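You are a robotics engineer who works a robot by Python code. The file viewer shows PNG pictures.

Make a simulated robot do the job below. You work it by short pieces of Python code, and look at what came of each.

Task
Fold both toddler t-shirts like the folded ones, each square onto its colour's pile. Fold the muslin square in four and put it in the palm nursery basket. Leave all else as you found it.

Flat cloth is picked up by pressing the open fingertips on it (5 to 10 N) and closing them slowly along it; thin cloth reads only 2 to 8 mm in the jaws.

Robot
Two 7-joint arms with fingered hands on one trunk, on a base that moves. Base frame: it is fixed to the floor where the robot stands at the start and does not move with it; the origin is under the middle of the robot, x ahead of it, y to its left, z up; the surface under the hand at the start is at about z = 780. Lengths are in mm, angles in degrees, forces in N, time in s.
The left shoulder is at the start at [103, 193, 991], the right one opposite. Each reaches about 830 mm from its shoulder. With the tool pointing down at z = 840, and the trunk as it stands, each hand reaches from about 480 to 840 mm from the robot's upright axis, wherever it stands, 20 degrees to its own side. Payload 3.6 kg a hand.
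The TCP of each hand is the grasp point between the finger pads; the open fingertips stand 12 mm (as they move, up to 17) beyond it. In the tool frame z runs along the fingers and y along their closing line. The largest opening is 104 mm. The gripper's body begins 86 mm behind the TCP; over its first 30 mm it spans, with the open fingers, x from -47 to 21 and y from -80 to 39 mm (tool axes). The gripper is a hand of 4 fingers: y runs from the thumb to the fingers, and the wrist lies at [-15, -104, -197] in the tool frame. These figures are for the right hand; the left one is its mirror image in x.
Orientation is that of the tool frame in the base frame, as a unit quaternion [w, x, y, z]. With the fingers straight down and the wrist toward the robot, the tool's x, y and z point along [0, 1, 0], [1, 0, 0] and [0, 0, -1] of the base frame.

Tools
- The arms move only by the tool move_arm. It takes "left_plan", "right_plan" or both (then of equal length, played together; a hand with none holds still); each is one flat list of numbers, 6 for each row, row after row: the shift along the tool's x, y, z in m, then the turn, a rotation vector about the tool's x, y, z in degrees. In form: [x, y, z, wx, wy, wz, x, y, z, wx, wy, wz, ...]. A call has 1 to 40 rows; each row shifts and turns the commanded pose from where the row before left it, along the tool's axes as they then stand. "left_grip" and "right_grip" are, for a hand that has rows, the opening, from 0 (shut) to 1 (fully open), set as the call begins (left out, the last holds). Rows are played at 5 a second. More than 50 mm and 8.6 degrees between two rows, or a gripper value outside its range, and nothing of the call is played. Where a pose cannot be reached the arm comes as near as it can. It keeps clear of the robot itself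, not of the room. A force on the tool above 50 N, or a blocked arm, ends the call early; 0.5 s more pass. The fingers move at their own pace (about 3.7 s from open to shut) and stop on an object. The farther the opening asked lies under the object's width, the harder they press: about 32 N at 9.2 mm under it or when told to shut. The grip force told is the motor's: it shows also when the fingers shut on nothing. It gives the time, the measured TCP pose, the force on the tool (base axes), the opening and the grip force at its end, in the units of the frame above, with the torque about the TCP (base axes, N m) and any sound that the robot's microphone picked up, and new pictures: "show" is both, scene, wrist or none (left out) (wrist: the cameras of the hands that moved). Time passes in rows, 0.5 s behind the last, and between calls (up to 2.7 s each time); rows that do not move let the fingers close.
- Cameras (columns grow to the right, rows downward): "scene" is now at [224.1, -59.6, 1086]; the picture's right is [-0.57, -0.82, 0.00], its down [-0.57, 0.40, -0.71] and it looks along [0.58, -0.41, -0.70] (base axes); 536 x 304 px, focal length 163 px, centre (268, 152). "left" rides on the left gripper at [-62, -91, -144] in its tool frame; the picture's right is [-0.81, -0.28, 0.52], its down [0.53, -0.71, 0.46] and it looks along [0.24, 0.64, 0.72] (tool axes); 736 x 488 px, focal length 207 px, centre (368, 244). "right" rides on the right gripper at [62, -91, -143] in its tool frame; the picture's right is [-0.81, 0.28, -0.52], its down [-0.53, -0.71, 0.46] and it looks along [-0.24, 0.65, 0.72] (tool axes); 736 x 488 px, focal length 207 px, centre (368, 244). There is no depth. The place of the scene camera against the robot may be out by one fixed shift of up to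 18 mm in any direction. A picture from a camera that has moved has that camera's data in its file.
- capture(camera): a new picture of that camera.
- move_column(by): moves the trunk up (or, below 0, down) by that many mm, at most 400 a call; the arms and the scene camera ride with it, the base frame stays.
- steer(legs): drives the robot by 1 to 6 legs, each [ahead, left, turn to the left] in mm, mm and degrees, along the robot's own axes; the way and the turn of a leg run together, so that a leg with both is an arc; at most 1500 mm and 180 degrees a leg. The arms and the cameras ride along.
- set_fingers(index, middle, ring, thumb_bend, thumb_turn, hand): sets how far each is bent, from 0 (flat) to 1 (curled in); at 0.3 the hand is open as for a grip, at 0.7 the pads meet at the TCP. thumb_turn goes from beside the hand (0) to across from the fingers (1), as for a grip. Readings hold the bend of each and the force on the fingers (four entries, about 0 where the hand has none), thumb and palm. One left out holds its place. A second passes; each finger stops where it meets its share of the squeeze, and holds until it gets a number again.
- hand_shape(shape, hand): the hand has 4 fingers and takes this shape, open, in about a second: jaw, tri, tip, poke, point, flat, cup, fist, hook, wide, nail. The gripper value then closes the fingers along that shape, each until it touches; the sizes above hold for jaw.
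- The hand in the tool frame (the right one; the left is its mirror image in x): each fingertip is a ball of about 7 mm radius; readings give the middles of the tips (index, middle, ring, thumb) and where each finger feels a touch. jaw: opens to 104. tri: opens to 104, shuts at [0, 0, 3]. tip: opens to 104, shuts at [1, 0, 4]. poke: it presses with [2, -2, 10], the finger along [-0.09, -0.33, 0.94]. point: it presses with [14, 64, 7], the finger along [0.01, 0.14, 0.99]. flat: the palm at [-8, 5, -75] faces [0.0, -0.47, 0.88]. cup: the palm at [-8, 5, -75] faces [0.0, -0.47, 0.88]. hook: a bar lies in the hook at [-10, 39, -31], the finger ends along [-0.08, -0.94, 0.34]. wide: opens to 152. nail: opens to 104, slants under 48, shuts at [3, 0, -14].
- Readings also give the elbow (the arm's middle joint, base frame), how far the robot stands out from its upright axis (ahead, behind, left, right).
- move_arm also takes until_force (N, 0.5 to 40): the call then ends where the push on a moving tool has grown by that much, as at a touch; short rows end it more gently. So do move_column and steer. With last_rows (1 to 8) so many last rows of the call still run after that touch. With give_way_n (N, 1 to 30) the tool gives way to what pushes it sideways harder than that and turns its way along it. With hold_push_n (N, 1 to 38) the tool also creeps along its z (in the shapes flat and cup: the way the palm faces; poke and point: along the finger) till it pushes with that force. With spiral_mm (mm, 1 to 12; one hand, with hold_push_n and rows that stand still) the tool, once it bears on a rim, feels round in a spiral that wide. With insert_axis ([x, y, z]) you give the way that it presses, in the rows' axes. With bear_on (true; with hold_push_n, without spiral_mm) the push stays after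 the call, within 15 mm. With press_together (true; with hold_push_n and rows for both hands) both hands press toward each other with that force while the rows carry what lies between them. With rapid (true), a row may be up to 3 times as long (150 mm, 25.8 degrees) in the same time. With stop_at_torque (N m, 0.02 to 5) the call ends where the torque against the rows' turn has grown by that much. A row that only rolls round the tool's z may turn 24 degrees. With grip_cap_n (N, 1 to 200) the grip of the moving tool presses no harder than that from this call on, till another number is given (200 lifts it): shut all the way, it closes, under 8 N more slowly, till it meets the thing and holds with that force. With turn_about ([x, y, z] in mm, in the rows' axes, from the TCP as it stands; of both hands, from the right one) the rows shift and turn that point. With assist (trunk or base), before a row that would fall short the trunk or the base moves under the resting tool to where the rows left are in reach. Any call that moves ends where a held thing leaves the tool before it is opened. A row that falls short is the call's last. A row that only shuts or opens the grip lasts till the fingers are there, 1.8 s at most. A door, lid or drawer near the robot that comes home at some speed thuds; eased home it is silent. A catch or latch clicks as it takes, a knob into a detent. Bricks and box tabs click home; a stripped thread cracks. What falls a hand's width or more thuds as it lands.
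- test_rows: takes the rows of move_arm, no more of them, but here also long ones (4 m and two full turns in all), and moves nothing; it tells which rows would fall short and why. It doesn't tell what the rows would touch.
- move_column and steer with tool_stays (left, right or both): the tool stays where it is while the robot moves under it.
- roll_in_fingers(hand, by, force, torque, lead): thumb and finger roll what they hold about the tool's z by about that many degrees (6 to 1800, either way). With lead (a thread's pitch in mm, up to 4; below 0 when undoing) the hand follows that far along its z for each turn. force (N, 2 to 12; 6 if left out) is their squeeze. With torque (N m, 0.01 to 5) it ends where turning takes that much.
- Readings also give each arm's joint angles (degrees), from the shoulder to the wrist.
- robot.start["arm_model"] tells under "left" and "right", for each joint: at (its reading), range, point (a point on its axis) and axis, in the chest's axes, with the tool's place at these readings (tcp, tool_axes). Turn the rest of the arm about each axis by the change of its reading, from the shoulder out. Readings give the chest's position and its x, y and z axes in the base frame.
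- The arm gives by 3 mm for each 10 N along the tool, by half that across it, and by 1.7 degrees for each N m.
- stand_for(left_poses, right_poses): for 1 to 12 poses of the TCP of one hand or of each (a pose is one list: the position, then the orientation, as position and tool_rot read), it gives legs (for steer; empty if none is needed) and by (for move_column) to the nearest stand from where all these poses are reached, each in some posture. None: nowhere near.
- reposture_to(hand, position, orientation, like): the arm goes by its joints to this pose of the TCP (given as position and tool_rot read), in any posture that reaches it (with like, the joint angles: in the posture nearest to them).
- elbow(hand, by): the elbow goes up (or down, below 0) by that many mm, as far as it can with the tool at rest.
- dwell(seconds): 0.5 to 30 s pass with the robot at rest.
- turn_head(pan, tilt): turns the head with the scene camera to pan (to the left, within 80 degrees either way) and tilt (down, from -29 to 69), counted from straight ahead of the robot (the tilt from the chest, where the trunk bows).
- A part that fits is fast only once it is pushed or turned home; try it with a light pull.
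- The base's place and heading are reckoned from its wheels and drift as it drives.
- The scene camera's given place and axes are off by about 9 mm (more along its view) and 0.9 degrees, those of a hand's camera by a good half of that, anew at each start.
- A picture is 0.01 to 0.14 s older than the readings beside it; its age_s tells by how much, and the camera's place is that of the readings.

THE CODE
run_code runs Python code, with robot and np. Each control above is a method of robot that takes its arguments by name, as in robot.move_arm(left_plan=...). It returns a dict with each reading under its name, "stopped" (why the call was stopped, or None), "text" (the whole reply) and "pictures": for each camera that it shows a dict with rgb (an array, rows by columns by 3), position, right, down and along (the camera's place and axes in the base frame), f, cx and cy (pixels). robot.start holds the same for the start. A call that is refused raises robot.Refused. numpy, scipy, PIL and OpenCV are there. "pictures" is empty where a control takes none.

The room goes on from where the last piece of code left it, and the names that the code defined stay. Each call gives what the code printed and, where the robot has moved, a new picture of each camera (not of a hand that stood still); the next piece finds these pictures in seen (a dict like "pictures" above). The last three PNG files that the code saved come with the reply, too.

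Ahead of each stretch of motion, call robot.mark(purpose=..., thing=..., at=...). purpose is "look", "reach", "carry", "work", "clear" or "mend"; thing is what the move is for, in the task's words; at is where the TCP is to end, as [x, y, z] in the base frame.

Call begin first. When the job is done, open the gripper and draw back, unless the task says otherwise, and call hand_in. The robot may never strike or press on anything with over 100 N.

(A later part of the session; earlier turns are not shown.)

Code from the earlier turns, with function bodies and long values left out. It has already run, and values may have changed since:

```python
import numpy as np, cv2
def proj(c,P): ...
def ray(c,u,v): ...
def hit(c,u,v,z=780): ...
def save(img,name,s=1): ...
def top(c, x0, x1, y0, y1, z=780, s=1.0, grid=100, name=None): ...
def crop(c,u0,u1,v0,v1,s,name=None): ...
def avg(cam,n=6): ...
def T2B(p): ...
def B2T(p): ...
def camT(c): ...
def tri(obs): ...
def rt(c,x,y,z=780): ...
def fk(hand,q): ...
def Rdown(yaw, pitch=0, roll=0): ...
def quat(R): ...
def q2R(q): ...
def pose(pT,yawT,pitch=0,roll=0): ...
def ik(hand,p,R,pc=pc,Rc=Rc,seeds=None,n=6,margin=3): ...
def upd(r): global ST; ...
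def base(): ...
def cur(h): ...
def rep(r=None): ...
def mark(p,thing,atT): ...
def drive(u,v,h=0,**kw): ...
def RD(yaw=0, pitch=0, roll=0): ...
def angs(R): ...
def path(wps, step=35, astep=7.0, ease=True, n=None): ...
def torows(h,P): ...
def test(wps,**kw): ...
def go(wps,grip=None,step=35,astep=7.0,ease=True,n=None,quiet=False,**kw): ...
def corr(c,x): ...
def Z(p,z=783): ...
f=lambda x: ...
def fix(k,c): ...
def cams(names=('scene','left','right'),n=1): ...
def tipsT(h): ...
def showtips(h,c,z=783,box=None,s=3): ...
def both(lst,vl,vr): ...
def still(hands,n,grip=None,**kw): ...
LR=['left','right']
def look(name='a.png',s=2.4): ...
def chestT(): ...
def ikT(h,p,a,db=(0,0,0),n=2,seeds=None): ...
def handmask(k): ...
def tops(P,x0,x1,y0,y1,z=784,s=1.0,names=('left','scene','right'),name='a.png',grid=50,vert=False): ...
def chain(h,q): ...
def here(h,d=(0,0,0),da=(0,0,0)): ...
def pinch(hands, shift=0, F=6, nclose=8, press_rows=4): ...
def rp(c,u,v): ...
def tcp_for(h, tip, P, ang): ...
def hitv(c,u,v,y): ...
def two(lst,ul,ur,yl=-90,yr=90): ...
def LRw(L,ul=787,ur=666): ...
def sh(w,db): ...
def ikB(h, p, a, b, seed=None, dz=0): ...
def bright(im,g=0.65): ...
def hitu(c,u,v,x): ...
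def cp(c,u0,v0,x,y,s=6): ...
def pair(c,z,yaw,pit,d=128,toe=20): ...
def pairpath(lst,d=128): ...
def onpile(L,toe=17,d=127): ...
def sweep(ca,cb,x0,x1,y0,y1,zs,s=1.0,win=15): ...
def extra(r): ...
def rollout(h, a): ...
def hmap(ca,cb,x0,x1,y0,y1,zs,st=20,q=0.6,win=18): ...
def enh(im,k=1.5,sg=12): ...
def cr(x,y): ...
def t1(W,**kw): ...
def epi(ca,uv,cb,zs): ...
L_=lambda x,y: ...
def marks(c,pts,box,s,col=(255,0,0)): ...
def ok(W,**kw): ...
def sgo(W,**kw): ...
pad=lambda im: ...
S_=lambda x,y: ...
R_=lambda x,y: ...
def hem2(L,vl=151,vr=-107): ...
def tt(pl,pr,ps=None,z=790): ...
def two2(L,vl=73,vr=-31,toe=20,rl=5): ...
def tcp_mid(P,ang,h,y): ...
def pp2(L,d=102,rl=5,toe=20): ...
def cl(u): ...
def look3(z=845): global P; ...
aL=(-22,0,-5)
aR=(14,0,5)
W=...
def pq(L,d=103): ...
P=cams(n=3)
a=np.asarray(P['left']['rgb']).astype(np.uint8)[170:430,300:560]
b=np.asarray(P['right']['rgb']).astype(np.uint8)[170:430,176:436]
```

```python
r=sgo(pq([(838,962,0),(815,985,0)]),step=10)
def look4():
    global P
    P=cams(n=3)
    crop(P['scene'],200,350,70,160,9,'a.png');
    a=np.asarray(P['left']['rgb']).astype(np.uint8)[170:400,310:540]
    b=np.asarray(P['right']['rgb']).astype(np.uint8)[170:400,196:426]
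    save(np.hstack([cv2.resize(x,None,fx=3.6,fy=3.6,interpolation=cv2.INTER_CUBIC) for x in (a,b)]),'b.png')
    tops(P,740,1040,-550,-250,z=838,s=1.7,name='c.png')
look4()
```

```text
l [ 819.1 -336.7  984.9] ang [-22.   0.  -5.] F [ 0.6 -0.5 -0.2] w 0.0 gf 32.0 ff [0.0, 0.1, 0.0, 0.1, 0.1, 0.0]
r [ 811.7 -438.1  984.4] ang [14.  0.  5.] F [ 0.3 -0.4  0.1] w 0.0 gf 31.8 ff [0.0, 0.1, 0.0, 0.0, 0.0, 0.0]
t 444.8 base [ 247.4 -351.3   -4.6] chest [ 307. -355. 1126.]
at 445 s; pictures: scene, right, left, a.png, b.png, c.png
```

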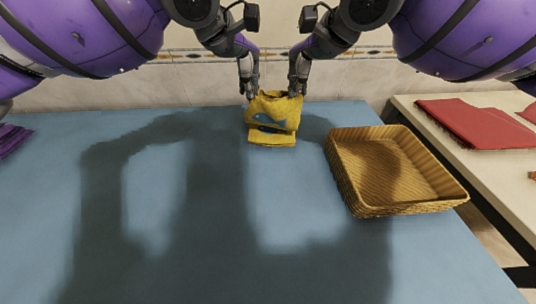

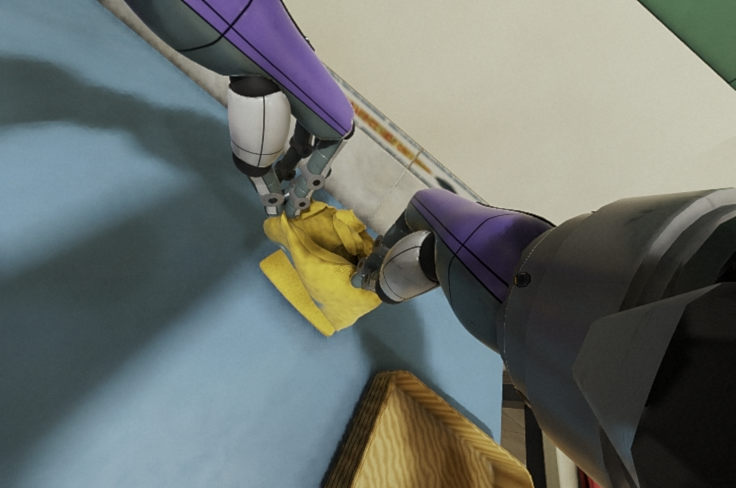

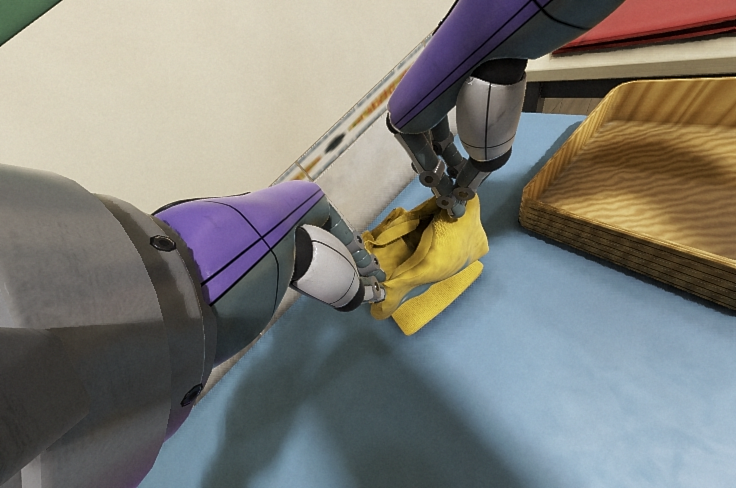

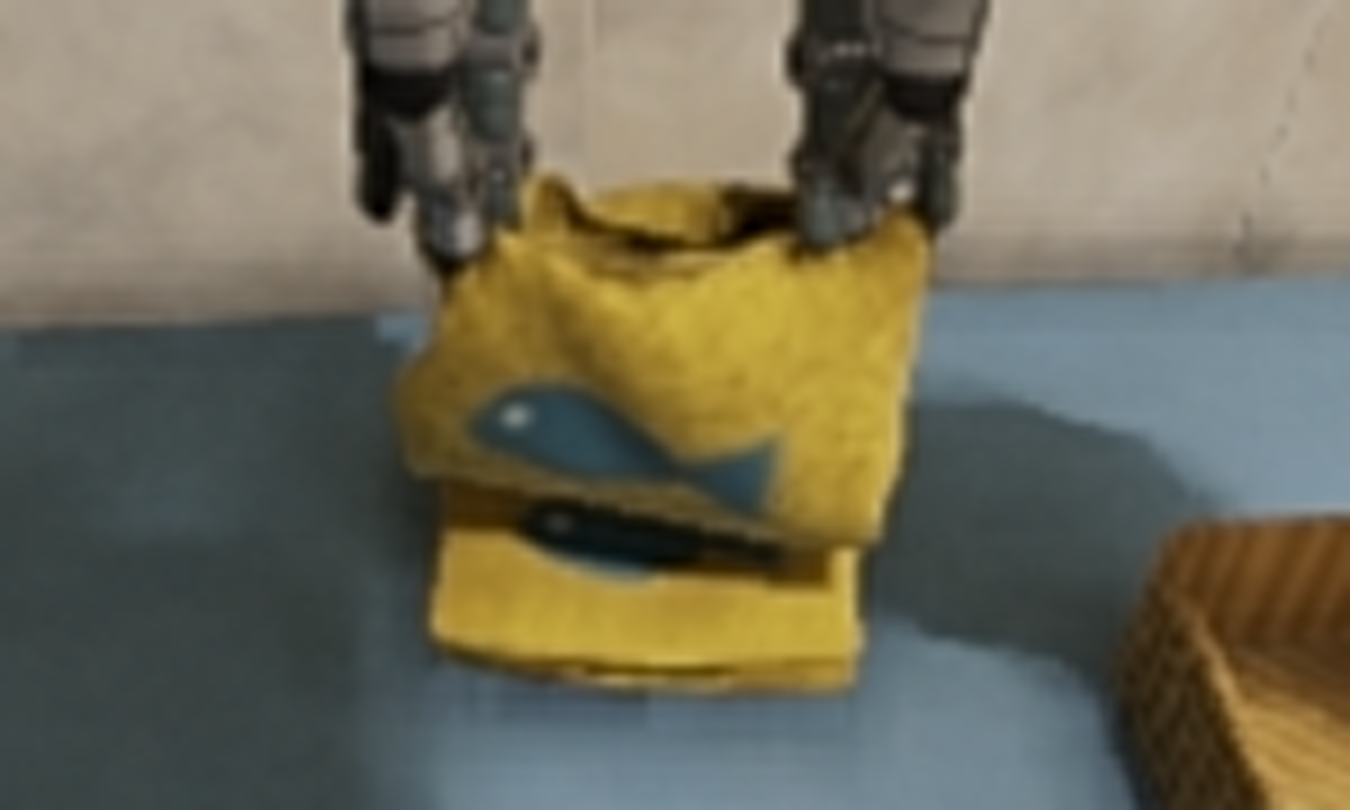

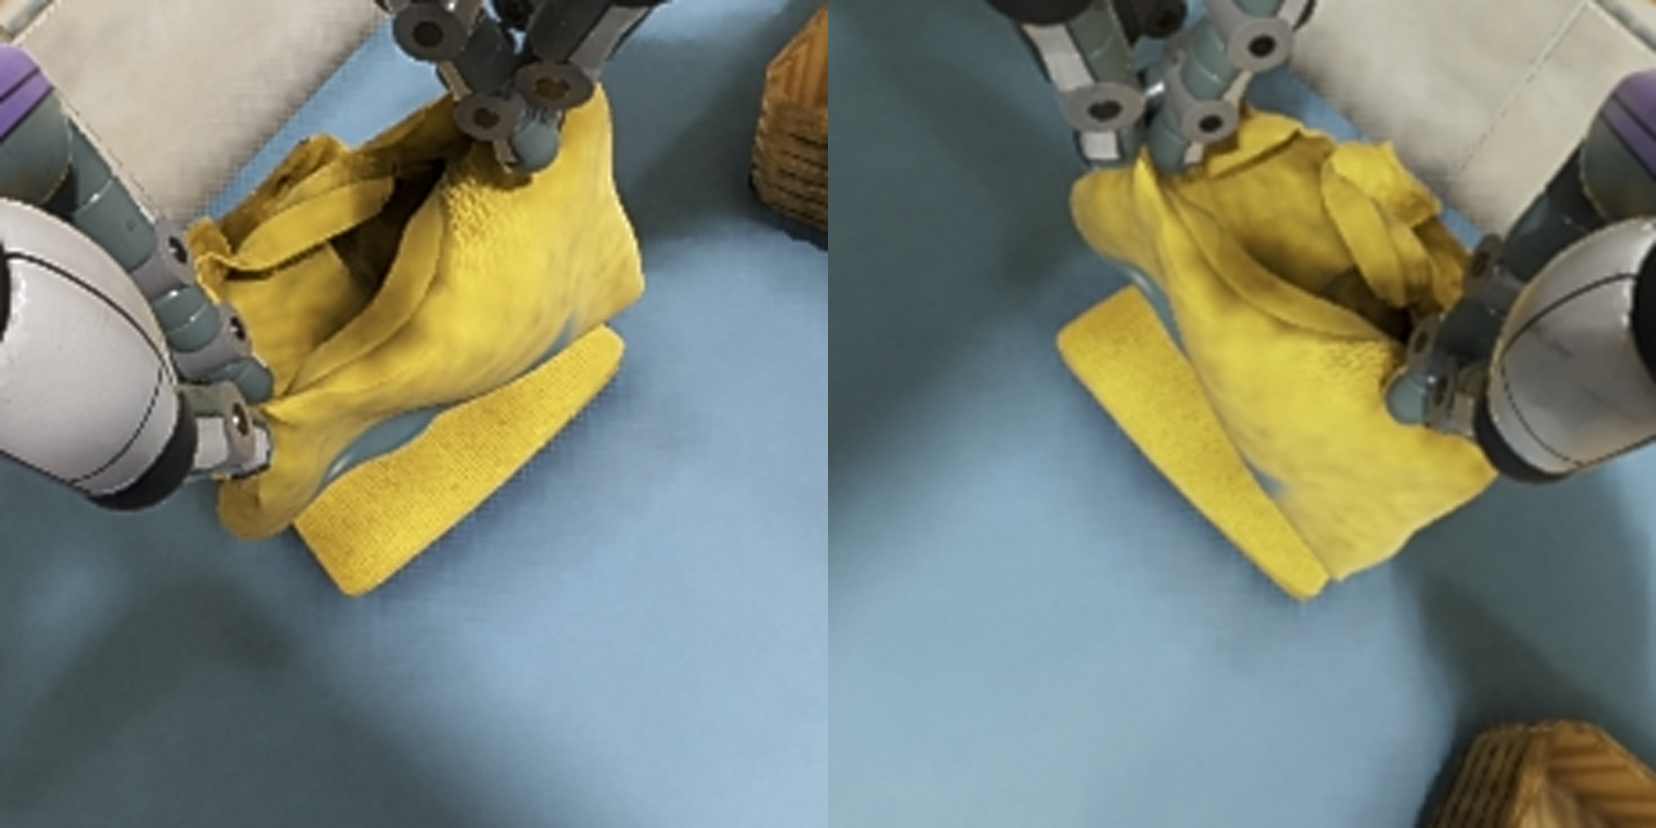

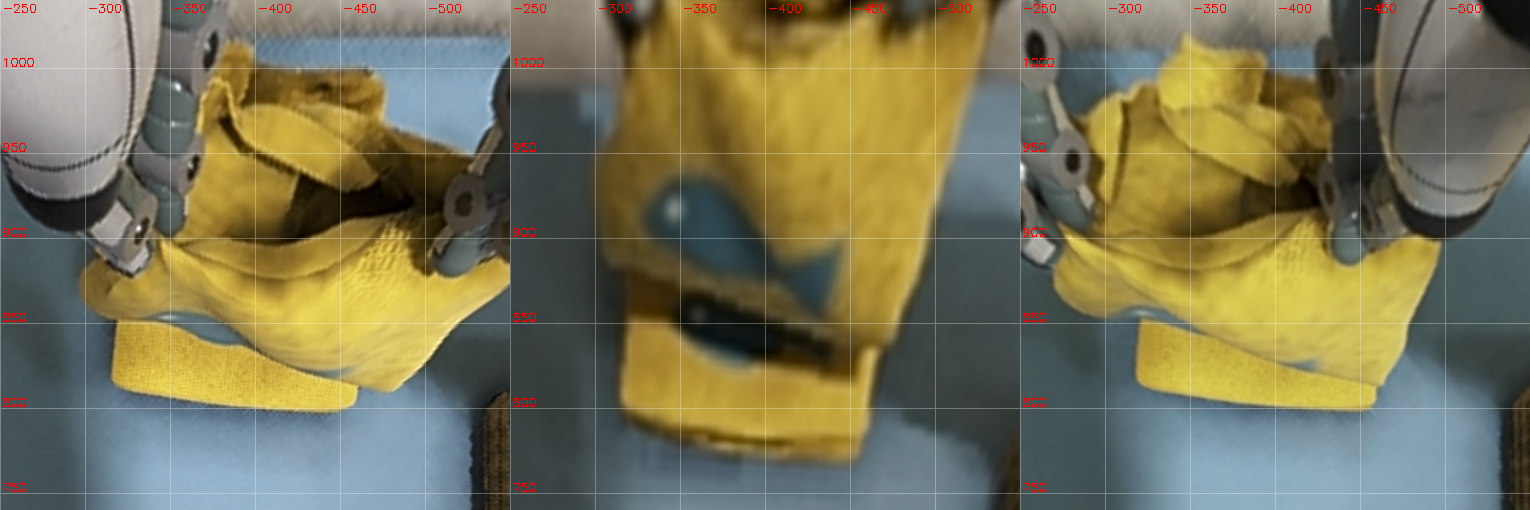

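```python
r=sgo(pq([(775,985,0),(735,975,0)]),step=12)
look4()
```

```text
l [ 738.1 -330.   976. ] ang [-22.  -0.  -5.] F [ 0.3 -0.6 -0.1] w 0.0 gf 31.7 ff [0.0, 0.1, 0.1, 0.1, 0.1, 0.0]
r [ 730.8 -433.2  975.3] ang [14. -0.  5.] F [ 0.3  0.1 -0.1] w 0.0 gf 31.6 ff [0.0, 0.0, 0.1, 0.0, 0.0, 0.0]
t 447.1 base [ 247.4 -351.3   -4.6] chest [ 307. -355. 1126.]
at 447 s; pictures: scene, right, left, a.png, b.png, c.png
```

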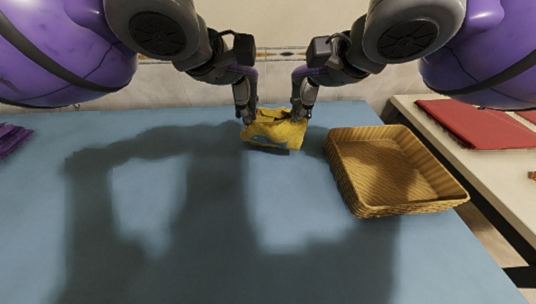

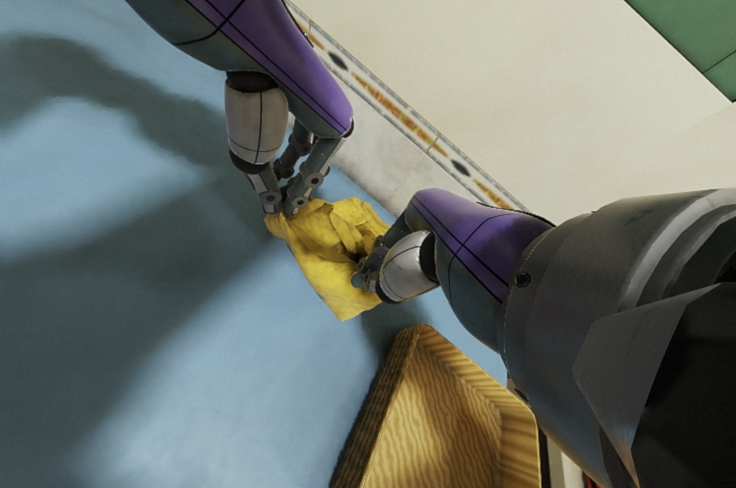

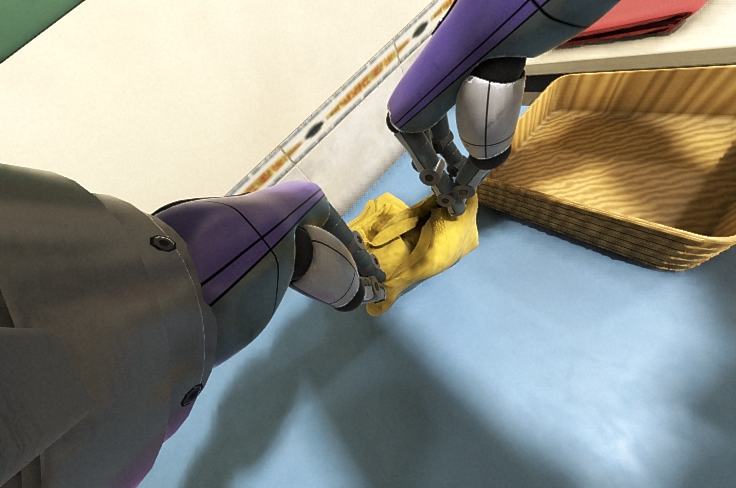

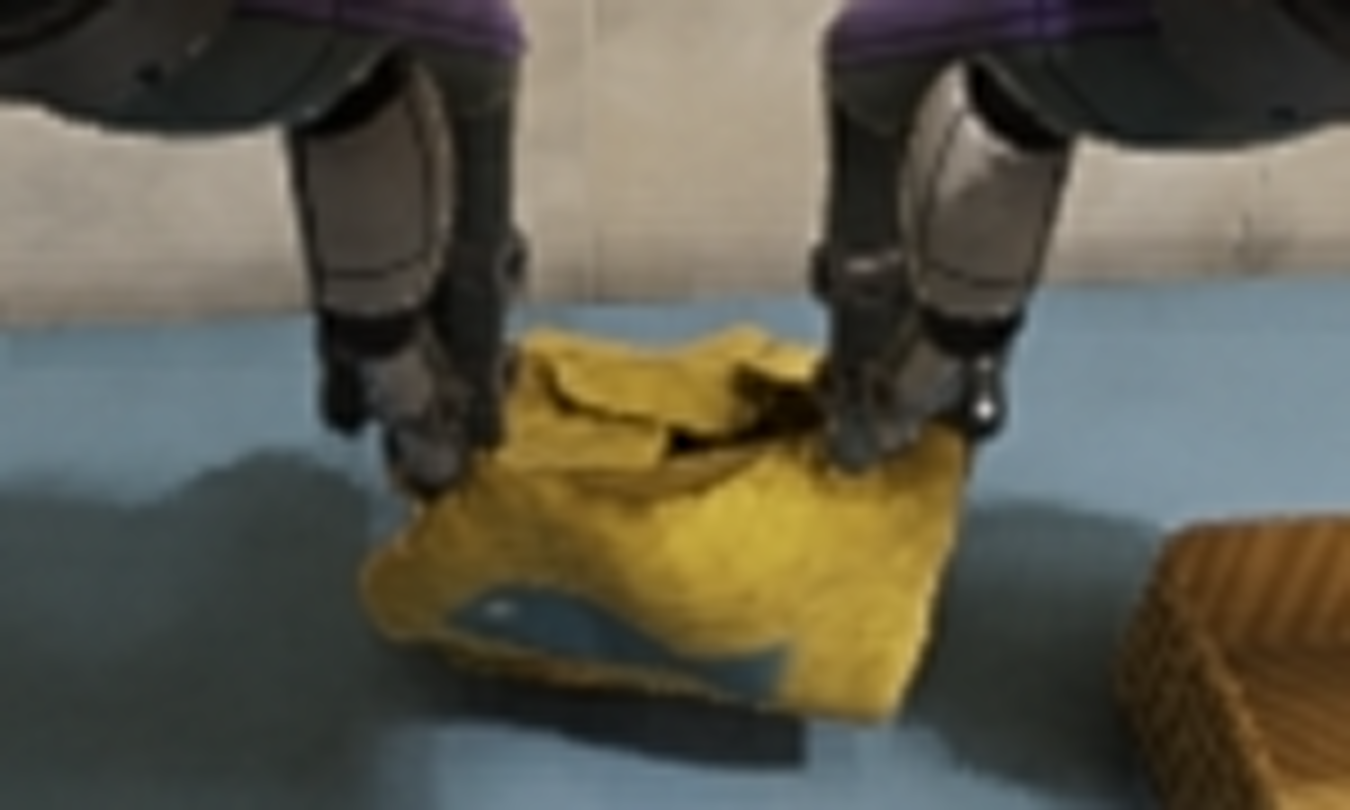

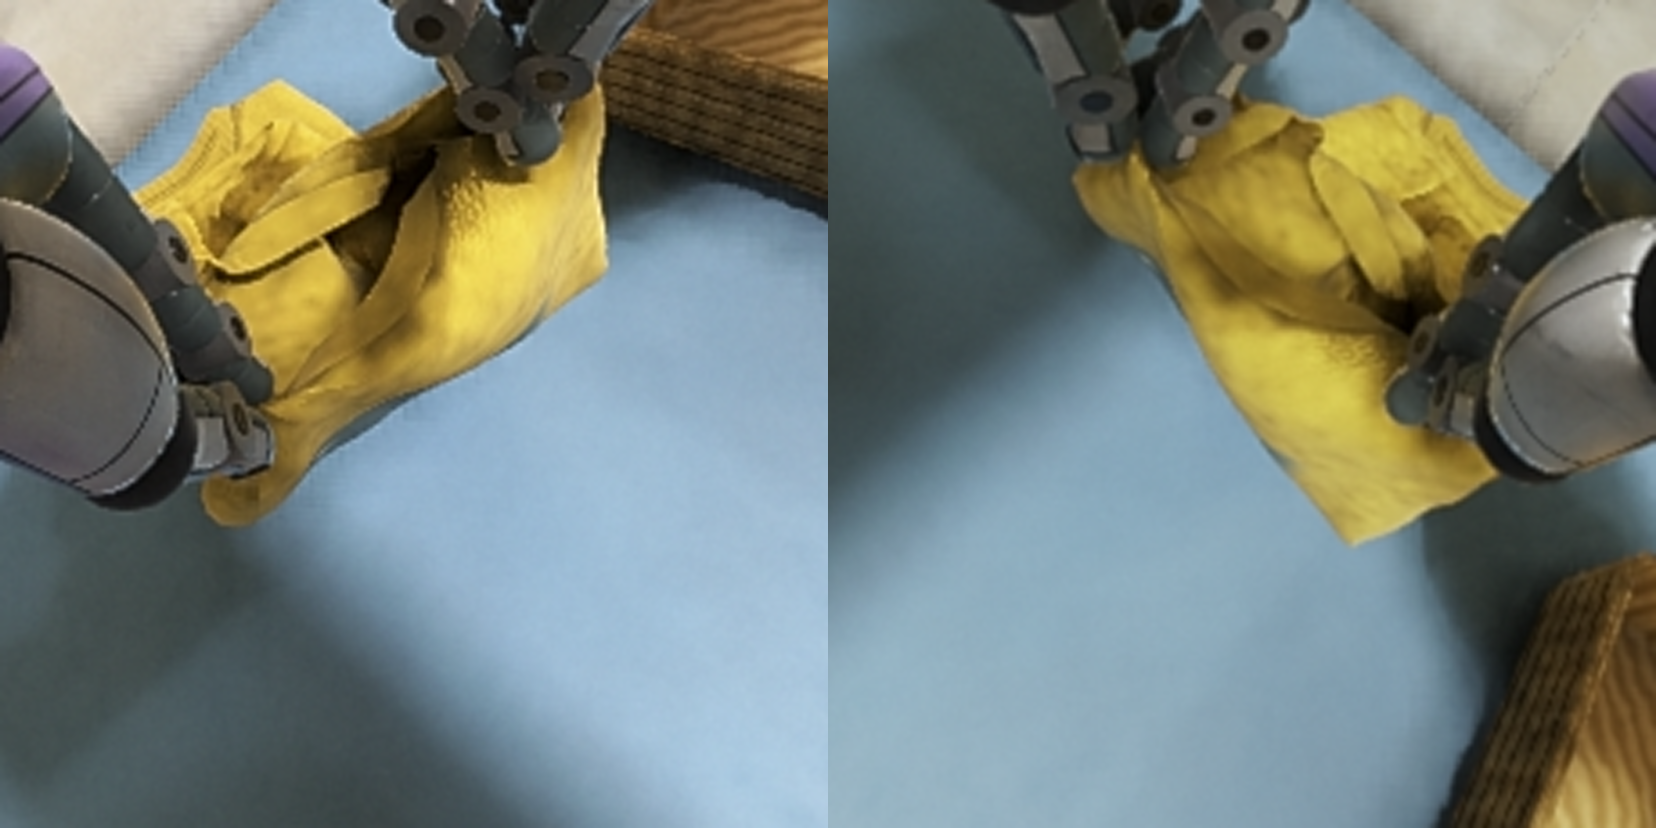

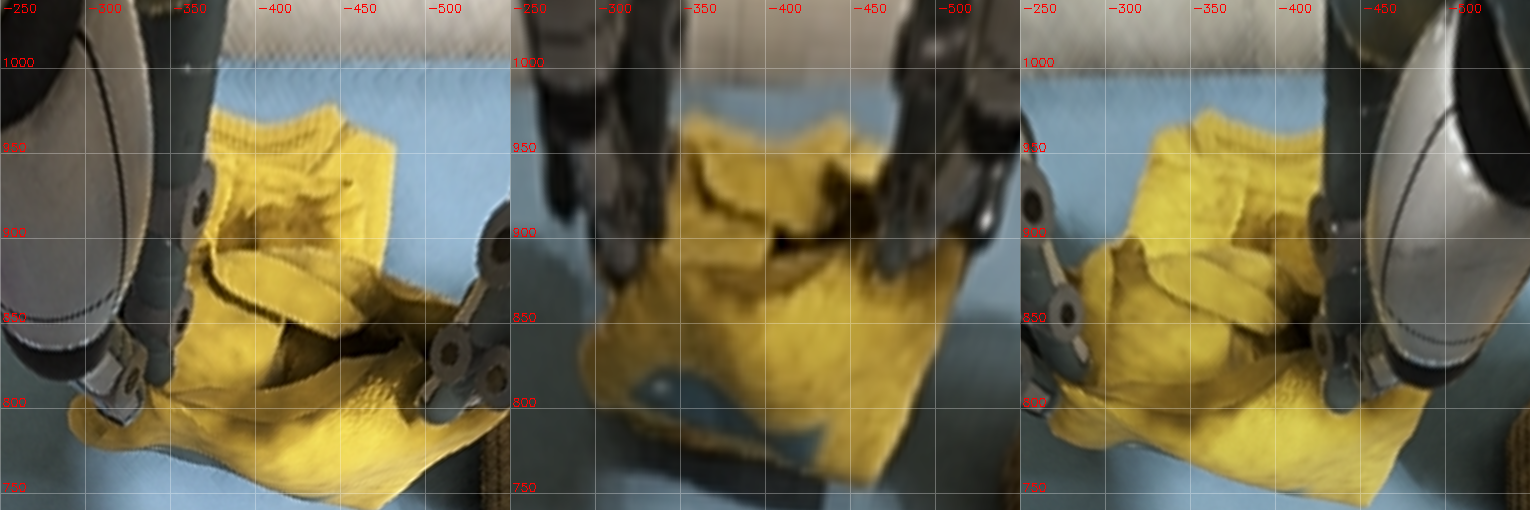

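```python
W=pq([(708,930,0),(675,865,0),(655,812,0)])
r=sgo(W,step=14)
P=cams(n=3)
crop(P['scene'],190,360,90,200,8,'a.png');
a=np.asarray(P['left']['rgb']).astype(np.uint8)[130:400,290:560]
b=np.asarray(P['right']['rgb']).astype(np.uint8)[130:400,176:446]
save(np.hstack([cv2.resize(x,None,fx=3.1,fy=3.1,interpolation=cv2.INTER_CUBIC) for x in (a,b)]),'b.png')
tops(P,600,1040,-530,-240,z=820,s=1.7,name='c.png')
```

```text
l [ 658.7 -324.   812.1] ang [-22.  -0.  -5.] F [ 0.6 -0.5 -0.1] w 0.0 gf 31.9 ff [0.1, 0.0, 0.0, 0.1, 0.1, 0.0]
r [ 652.3 -426.4  811.8] ang [14.  0.  5.] F [0. 0. 0.] w 0.0 gf 31.9 ff [0.0, 0.0, 0.0, 0.0, 0.0, 0.0]
t 450.7 base [ 247.4 -351.3   -4.6] chest [ 307. -355. 1126.]
at 455 s; pictures: scene, right, left, a.png, b.png, c.png
```

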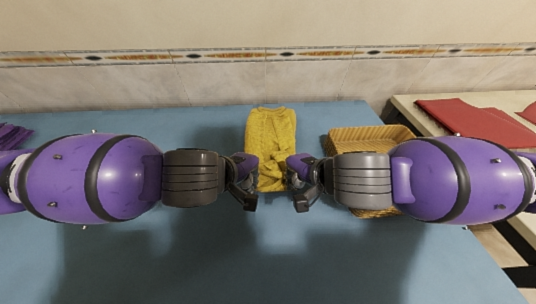

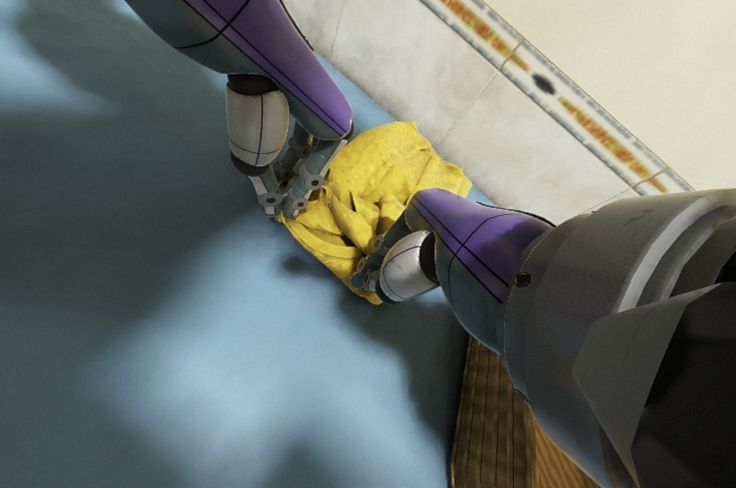

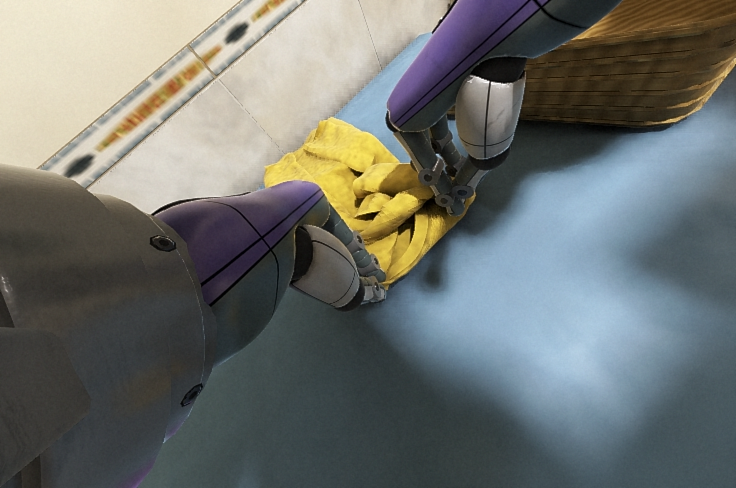

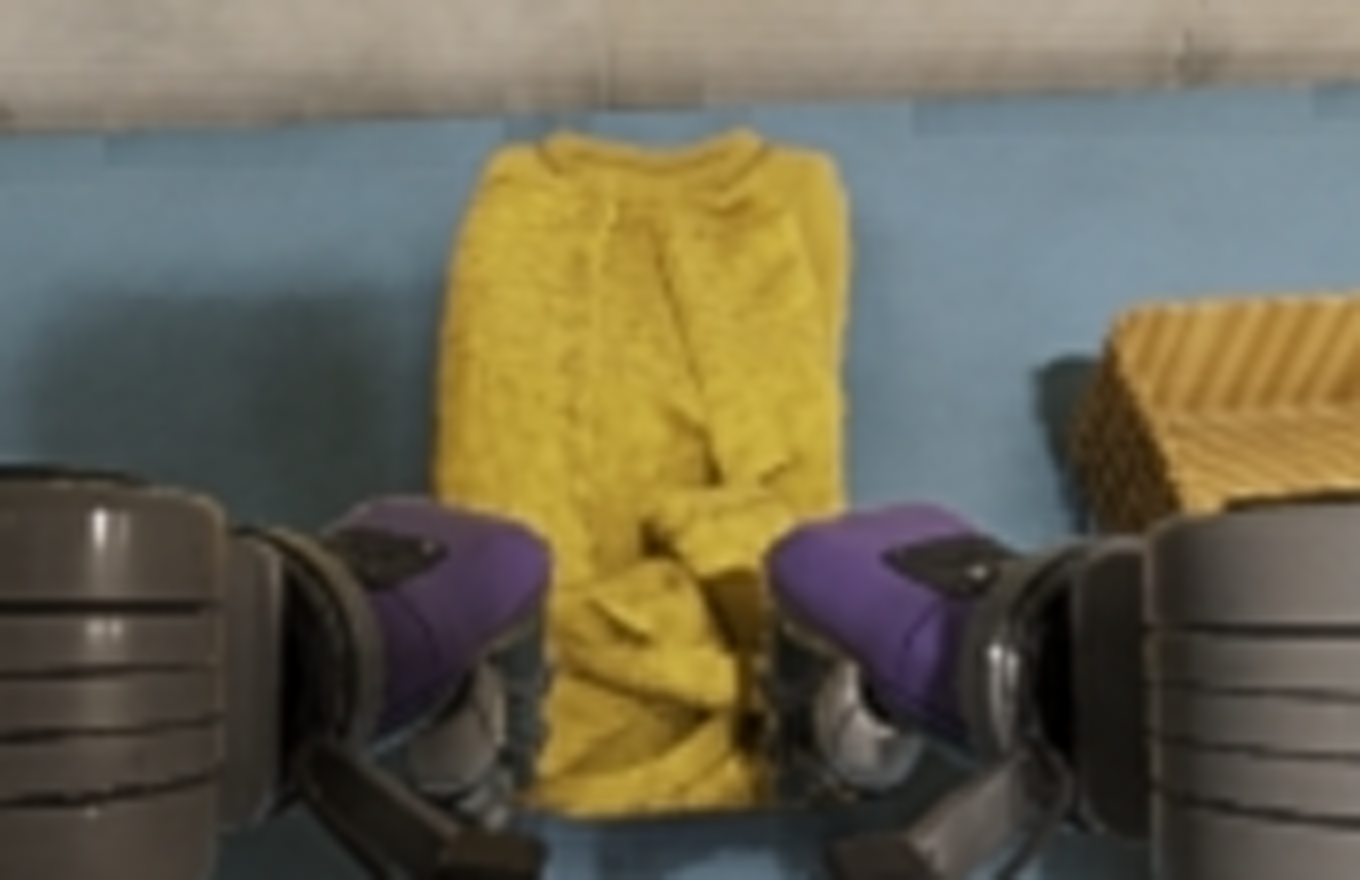

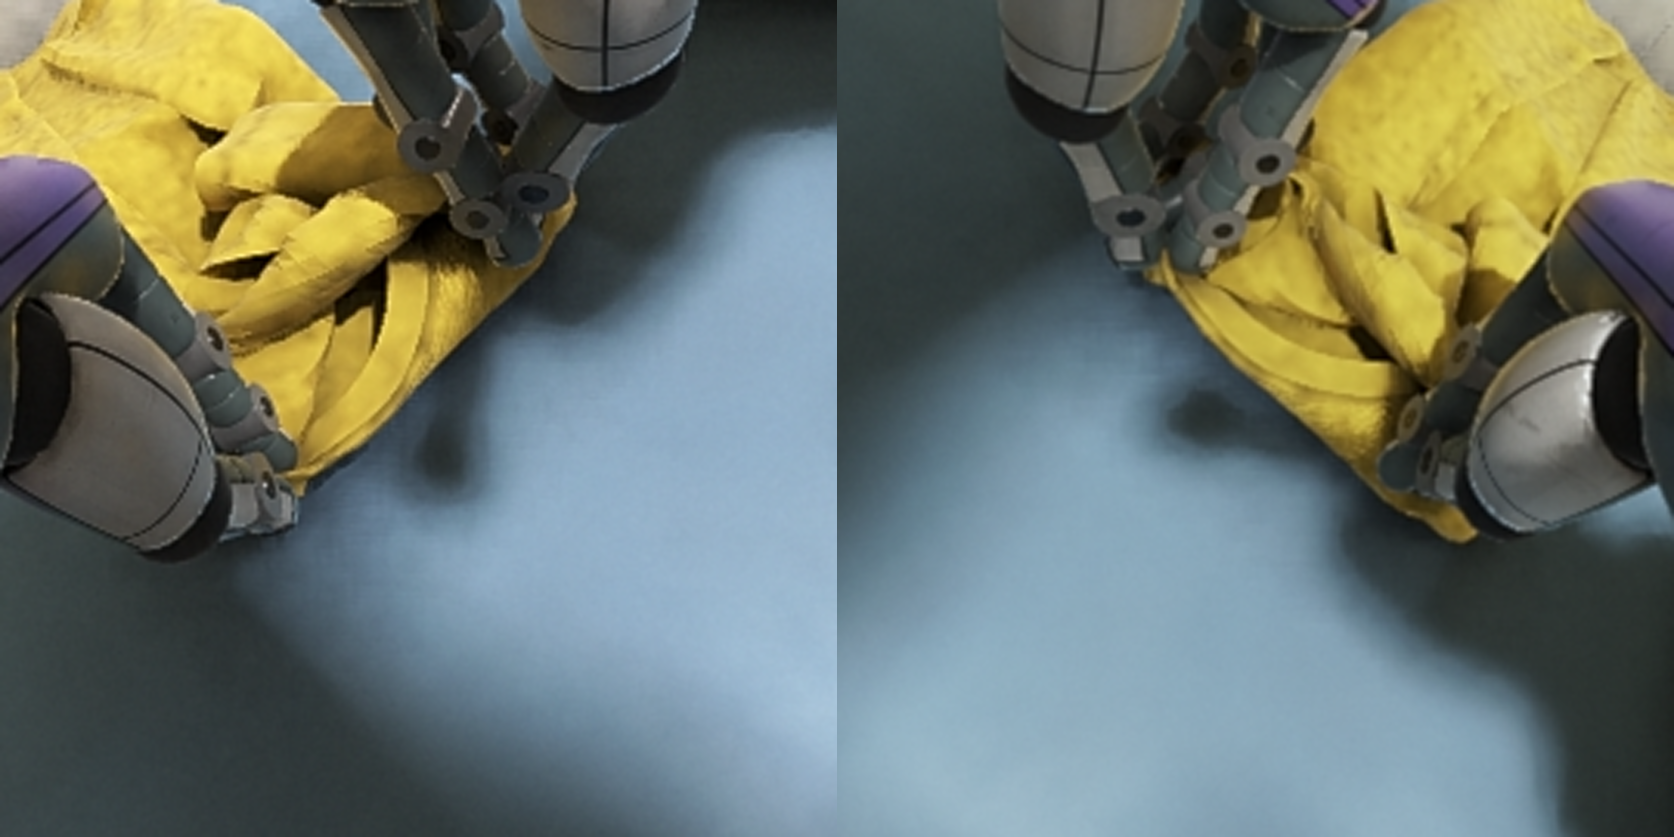

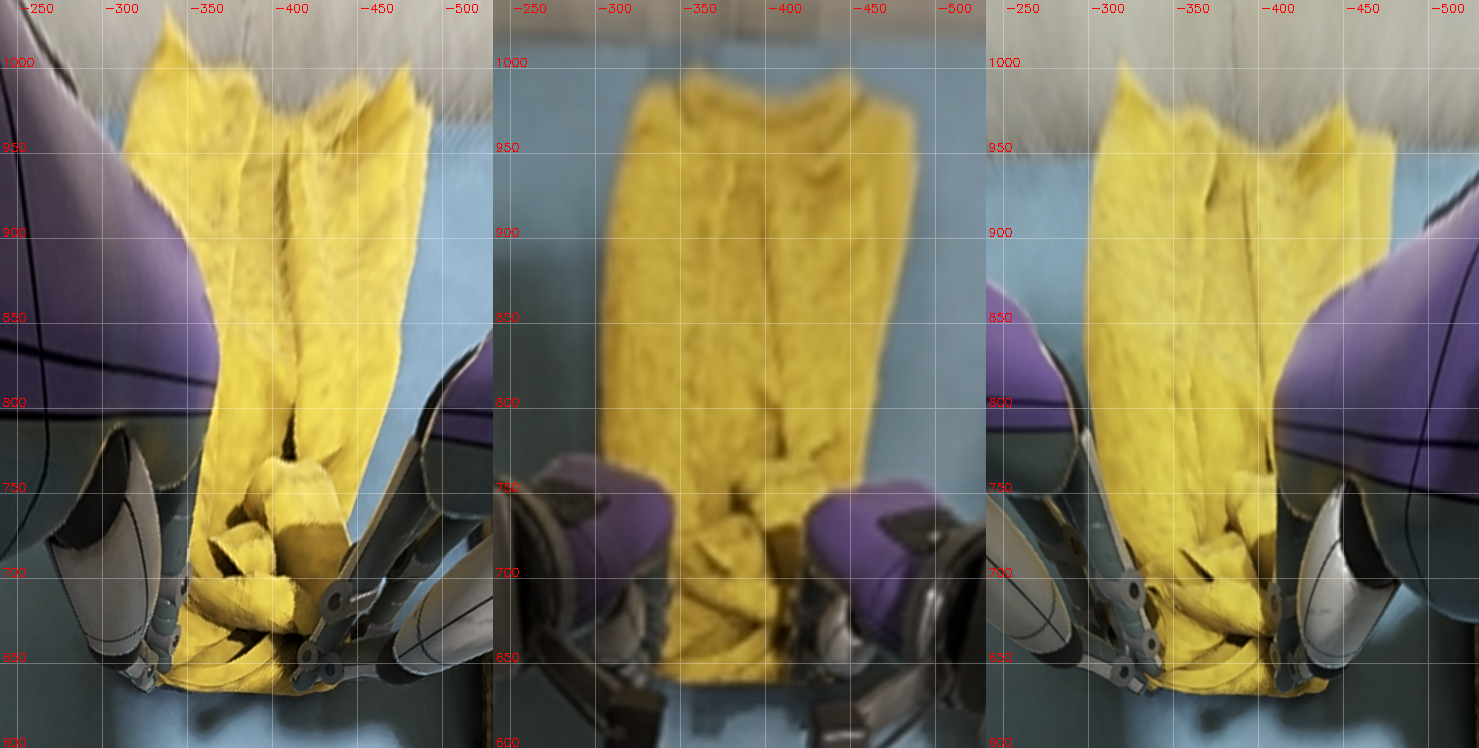

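```python
print(base(),cur('left')[0],cur('right')[0])
P=cams(n=6)
a=np.asarray(P['left']['rgb']).astype(np.uint8)[100:320,250:490]
b=np.asarray(P['right']['rgb']).astype(np.uint8)[100:320,250:490]
save(np.hstack([cv2.resize(x,None,fx=3.6,fy=3.6,interpolation=cv2.INTER_CUBIC) for x in (a,b)]),'b.png')
crop(P['scene'],225,320,98,200,10,'a.png');
hmap(P['left'],P['right'],630,960,-470,-300,np.arange(780,870,1.5),st=12,win=14,q=0.55)
import os;print(sorted(os.listdir('/workdir/runs/start0'))[-30:] if os.path.exists('/workdir/runs/start0') else os.getcwd())
```

```text
[ 247.41811606 -351.34481047   -4.6       ] [ 658.7426263  -323.97717865  812.1       ] [ 652.29036924 -426.38678943  811.8       ]
     -310 -322 -334 -346 -358 -370 -382 -394 -406 -418 -430 -442 -454 -466
 950  844    .    .  849    .    .    .    .  843  780  828  838  819  805
 938  861  829    .    .    .    .    .    .  846  784  829  826  823  837
 926  844  832    .    .    .  817    .  849  793    .  834  831  826  859
 914  847    .  853  853    .  820  844  798    .    .    .    .  829  862
 902    .    .    .    .    .  834  834    .    .    .    .    .    .  828
 890    .    .    .    .    .  837    .    .    .    .    .    .  832  829
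 878    .  853  820  855    .    .    .    .  780  780  840    .    .  841
 866    .    .  843  859    .  805    .    .  783  844  843  834  864  865
 854    .    .  847    .    .  808  835  844  786    .  831    .    .  795
 842    .    .  781  841    .  840  840  846  855    .    .    .    .    .
 830  867    .  787    .    .  789  862  843  847    .    .  817    .    .
 818    .    .    .    .    .  792  864  843  843    .    .    .    .  829
 806    .    .    .    .    .  838  865  844  844    .    .  865    .  781
 794    .    .    .    .    .    .  868  846  846    .    .  829    .    .
 782    .  814    .    .    .    .    .  846  846    .    .    .  792    .
 770    .  816    .    .    .    .  837  846    .    .    .    .    .    .
 758    .    .    .    .    .  801  841    .    .    .    .    .    .    .
 746    .    .    .    .    .    .    .    .  795  795    .    .    .    .
 734    .    .    .    .  849    .    .    .    .    .    .  867    .    .
 722    .  816  849    .    .    .  787    .    .    .    .    .    .    .
 710    .  837    .    .    .    .  799    .    .    .  847  846    .    .
 698    .    .    .    .    .    .  810  832  780    .    .    .  784  784
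 686    .    .    .    .  838  844  820  816    .    .    .    .    .    .
 674    .    .    .    .  823  826  808  828    .    .  804    .  817    .
 662    .    .    .  805  798  786  780  841    .    .    .    .    .    .
 650    .    .    .  807  804  805  786  786  780  784    .    .    .    .
 638  780  781  783  780  816  798  796  798  796  793  807  811    .  790
['.link', '.mark', '.new', '.shown', 'a.png', 'b.png', 'c.png', 'd.png', 'e.png', 'f.png', 'now.json', 'pics', 'printed.txt']
at 455 s; pictures: b.png, a.png
```

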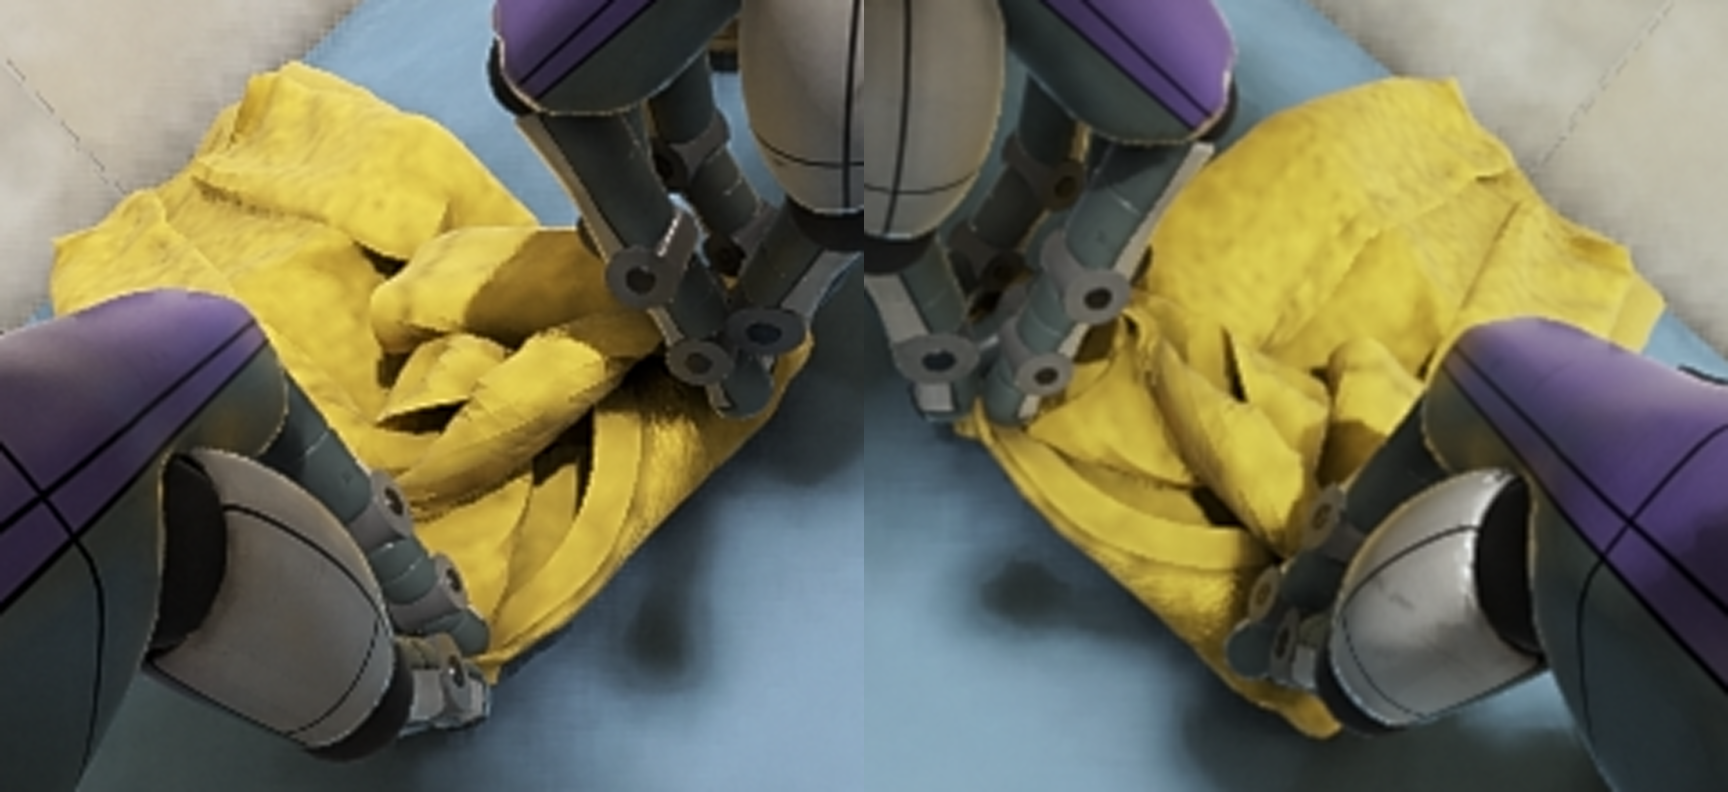

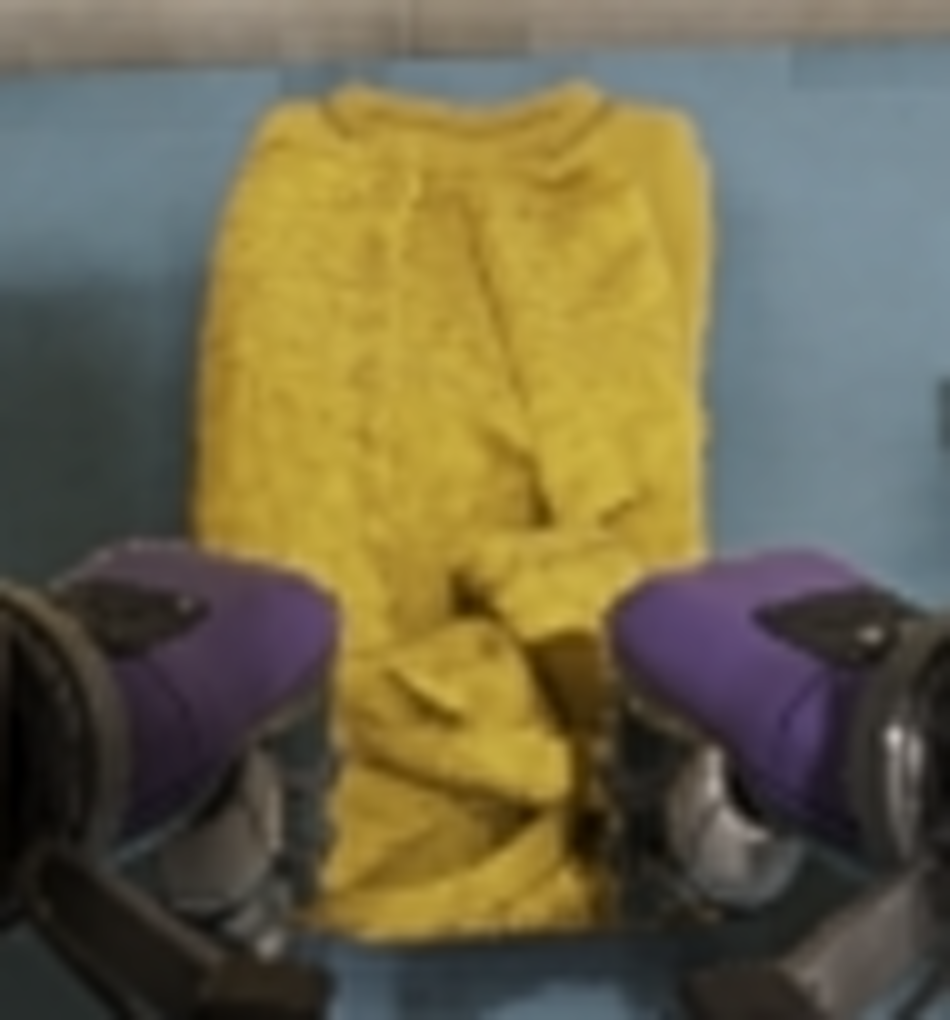

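```python
mark('mend','yellow t-shirt',[620,-372,860])
W=pq([(645,808,-6),(636,806,-8)])
r=sgo(W,n=5,ease=False,grip=0.27,quiet=True)
W=pq([(612,808,-8),(600,822,-8),(625,880,-4),(660,905,0)],d=125)
r=sgo(W,step=12)
def look5(x0=580,z=800):
    global P
    P=cams(n=4)
    crop(P['scene'],215,330,98,215,9,'a.png');
    a=np.asarray(P['left']['rgb']).astype(np.uint8)[110:400,280:570]
    b=np.asarray(P['right']['rgb']).astype(np.uint8)[110:400,166:456]
    save(np.hstack([cv2.resize(x,None,fx=2.9,fy=2.9,interpolation=cv2.INTER_CUBIC) for x in (a,b)]),'b.png')
    tops(P,x0,1020,-520,-240,z=z,s=1.8,name='c.png')
look5()
```

```text
15 rows: left hand would fall short: row 6 (row 6: joint 4 at its end (1 is at the shoulder); short by 12.0 mm and 1.0 degrees; another posture of the arm reaches the last pose; with assist the robot looks for a place from which the rows are in reach) | right hand would fall short: row 7 (row 7: joint 4 at its end (1 is at the shoulder); short by 10.0 mm and 1.0 degrees; another posture of the arm reaches the last pose; with assist the robot looks for a place from which the rows are in reach)
Traceback (most recent call last):
  File "code137", line 5, in <module>
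    r=sgo(W,step=12)
  File "code79", line 11, in sgo
    if not ok(W,**pk): raise RuntimeError('not in reach')
                       ^^^^^^^^^^^^^^^^^^^^^^^^^^^^^^^^^^
RuntimeError: not in reach
at 456 s; pictures: scene, right, left
```

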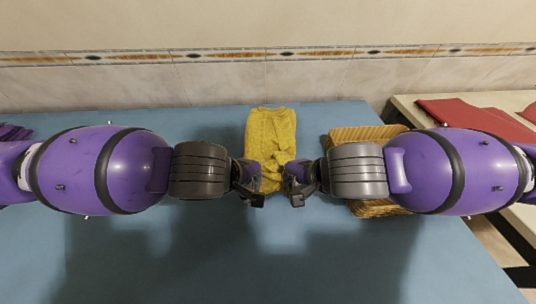

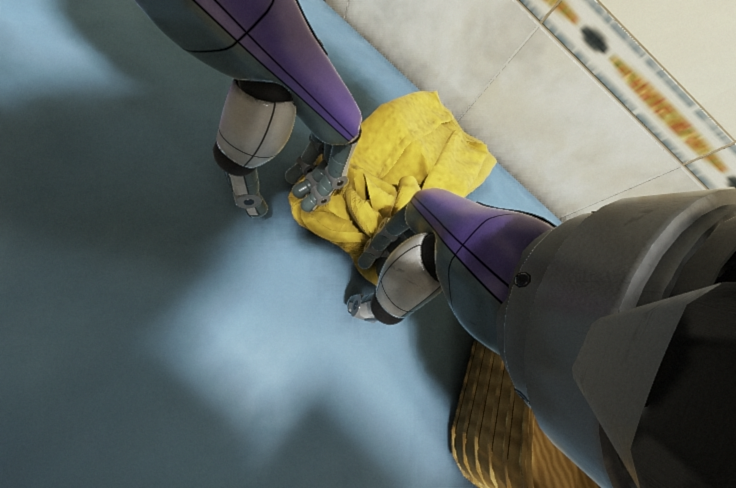

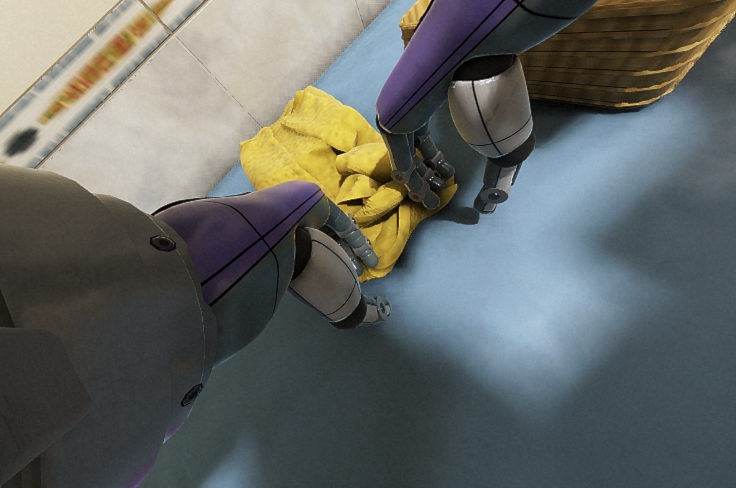

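```python
def look5(x0=580,z=800):
    global P
    P=cams(n=4)
    crop(P['scene'],215,330,98,215,9,'a.png');
    a=np.asarray(P['left']['rgb']).astype(np.uint8)[110:400,280:570]
    b=np.asarray(P['right']['rgb']).astype(np.uint8)[110:400,166:456]
    save(np.hstack([cv2.resize(x,None,fx=2.9,fy=2.9,interpolation=cv2.INTER_CUBIC) for x in (a,b)]),'b.png')
    tops(P,x0,1020,-520,-240,z=z,s=1.8,name='c.png')
W={'left':[here('left',(4,3,35)),[720,-300,905,-22,-6,-5]],'right':[here('right',(4,-3,35)),[708,-460,905,14,-6,5]]}
r=sgo(W,step=20)
look5()
```

```text
l [ 720.2 -299.8  905.3] ang [-22.  -6.  -5.] F [ 0.4 -0.3  0. ] w 29.8 gf 0.1 ff [0.0, 0.0, 0.1, 0.1, 0.1, 0.0]
r [ 707.4 -460.1  904.3] ang [14. -6.  5.] F [ 0.3 -0.   0.2] w 27.0 gf 0.0 ff [0.0, 0.1, 0.1, 0.0, 0.1, 0.0]
t 458.6 base [ 247.4 -351.3   -4.6] chest [ 307. -355. 1126.]
at 459 s; pictures: scene, right, left, a.png, b.png, c.png
```

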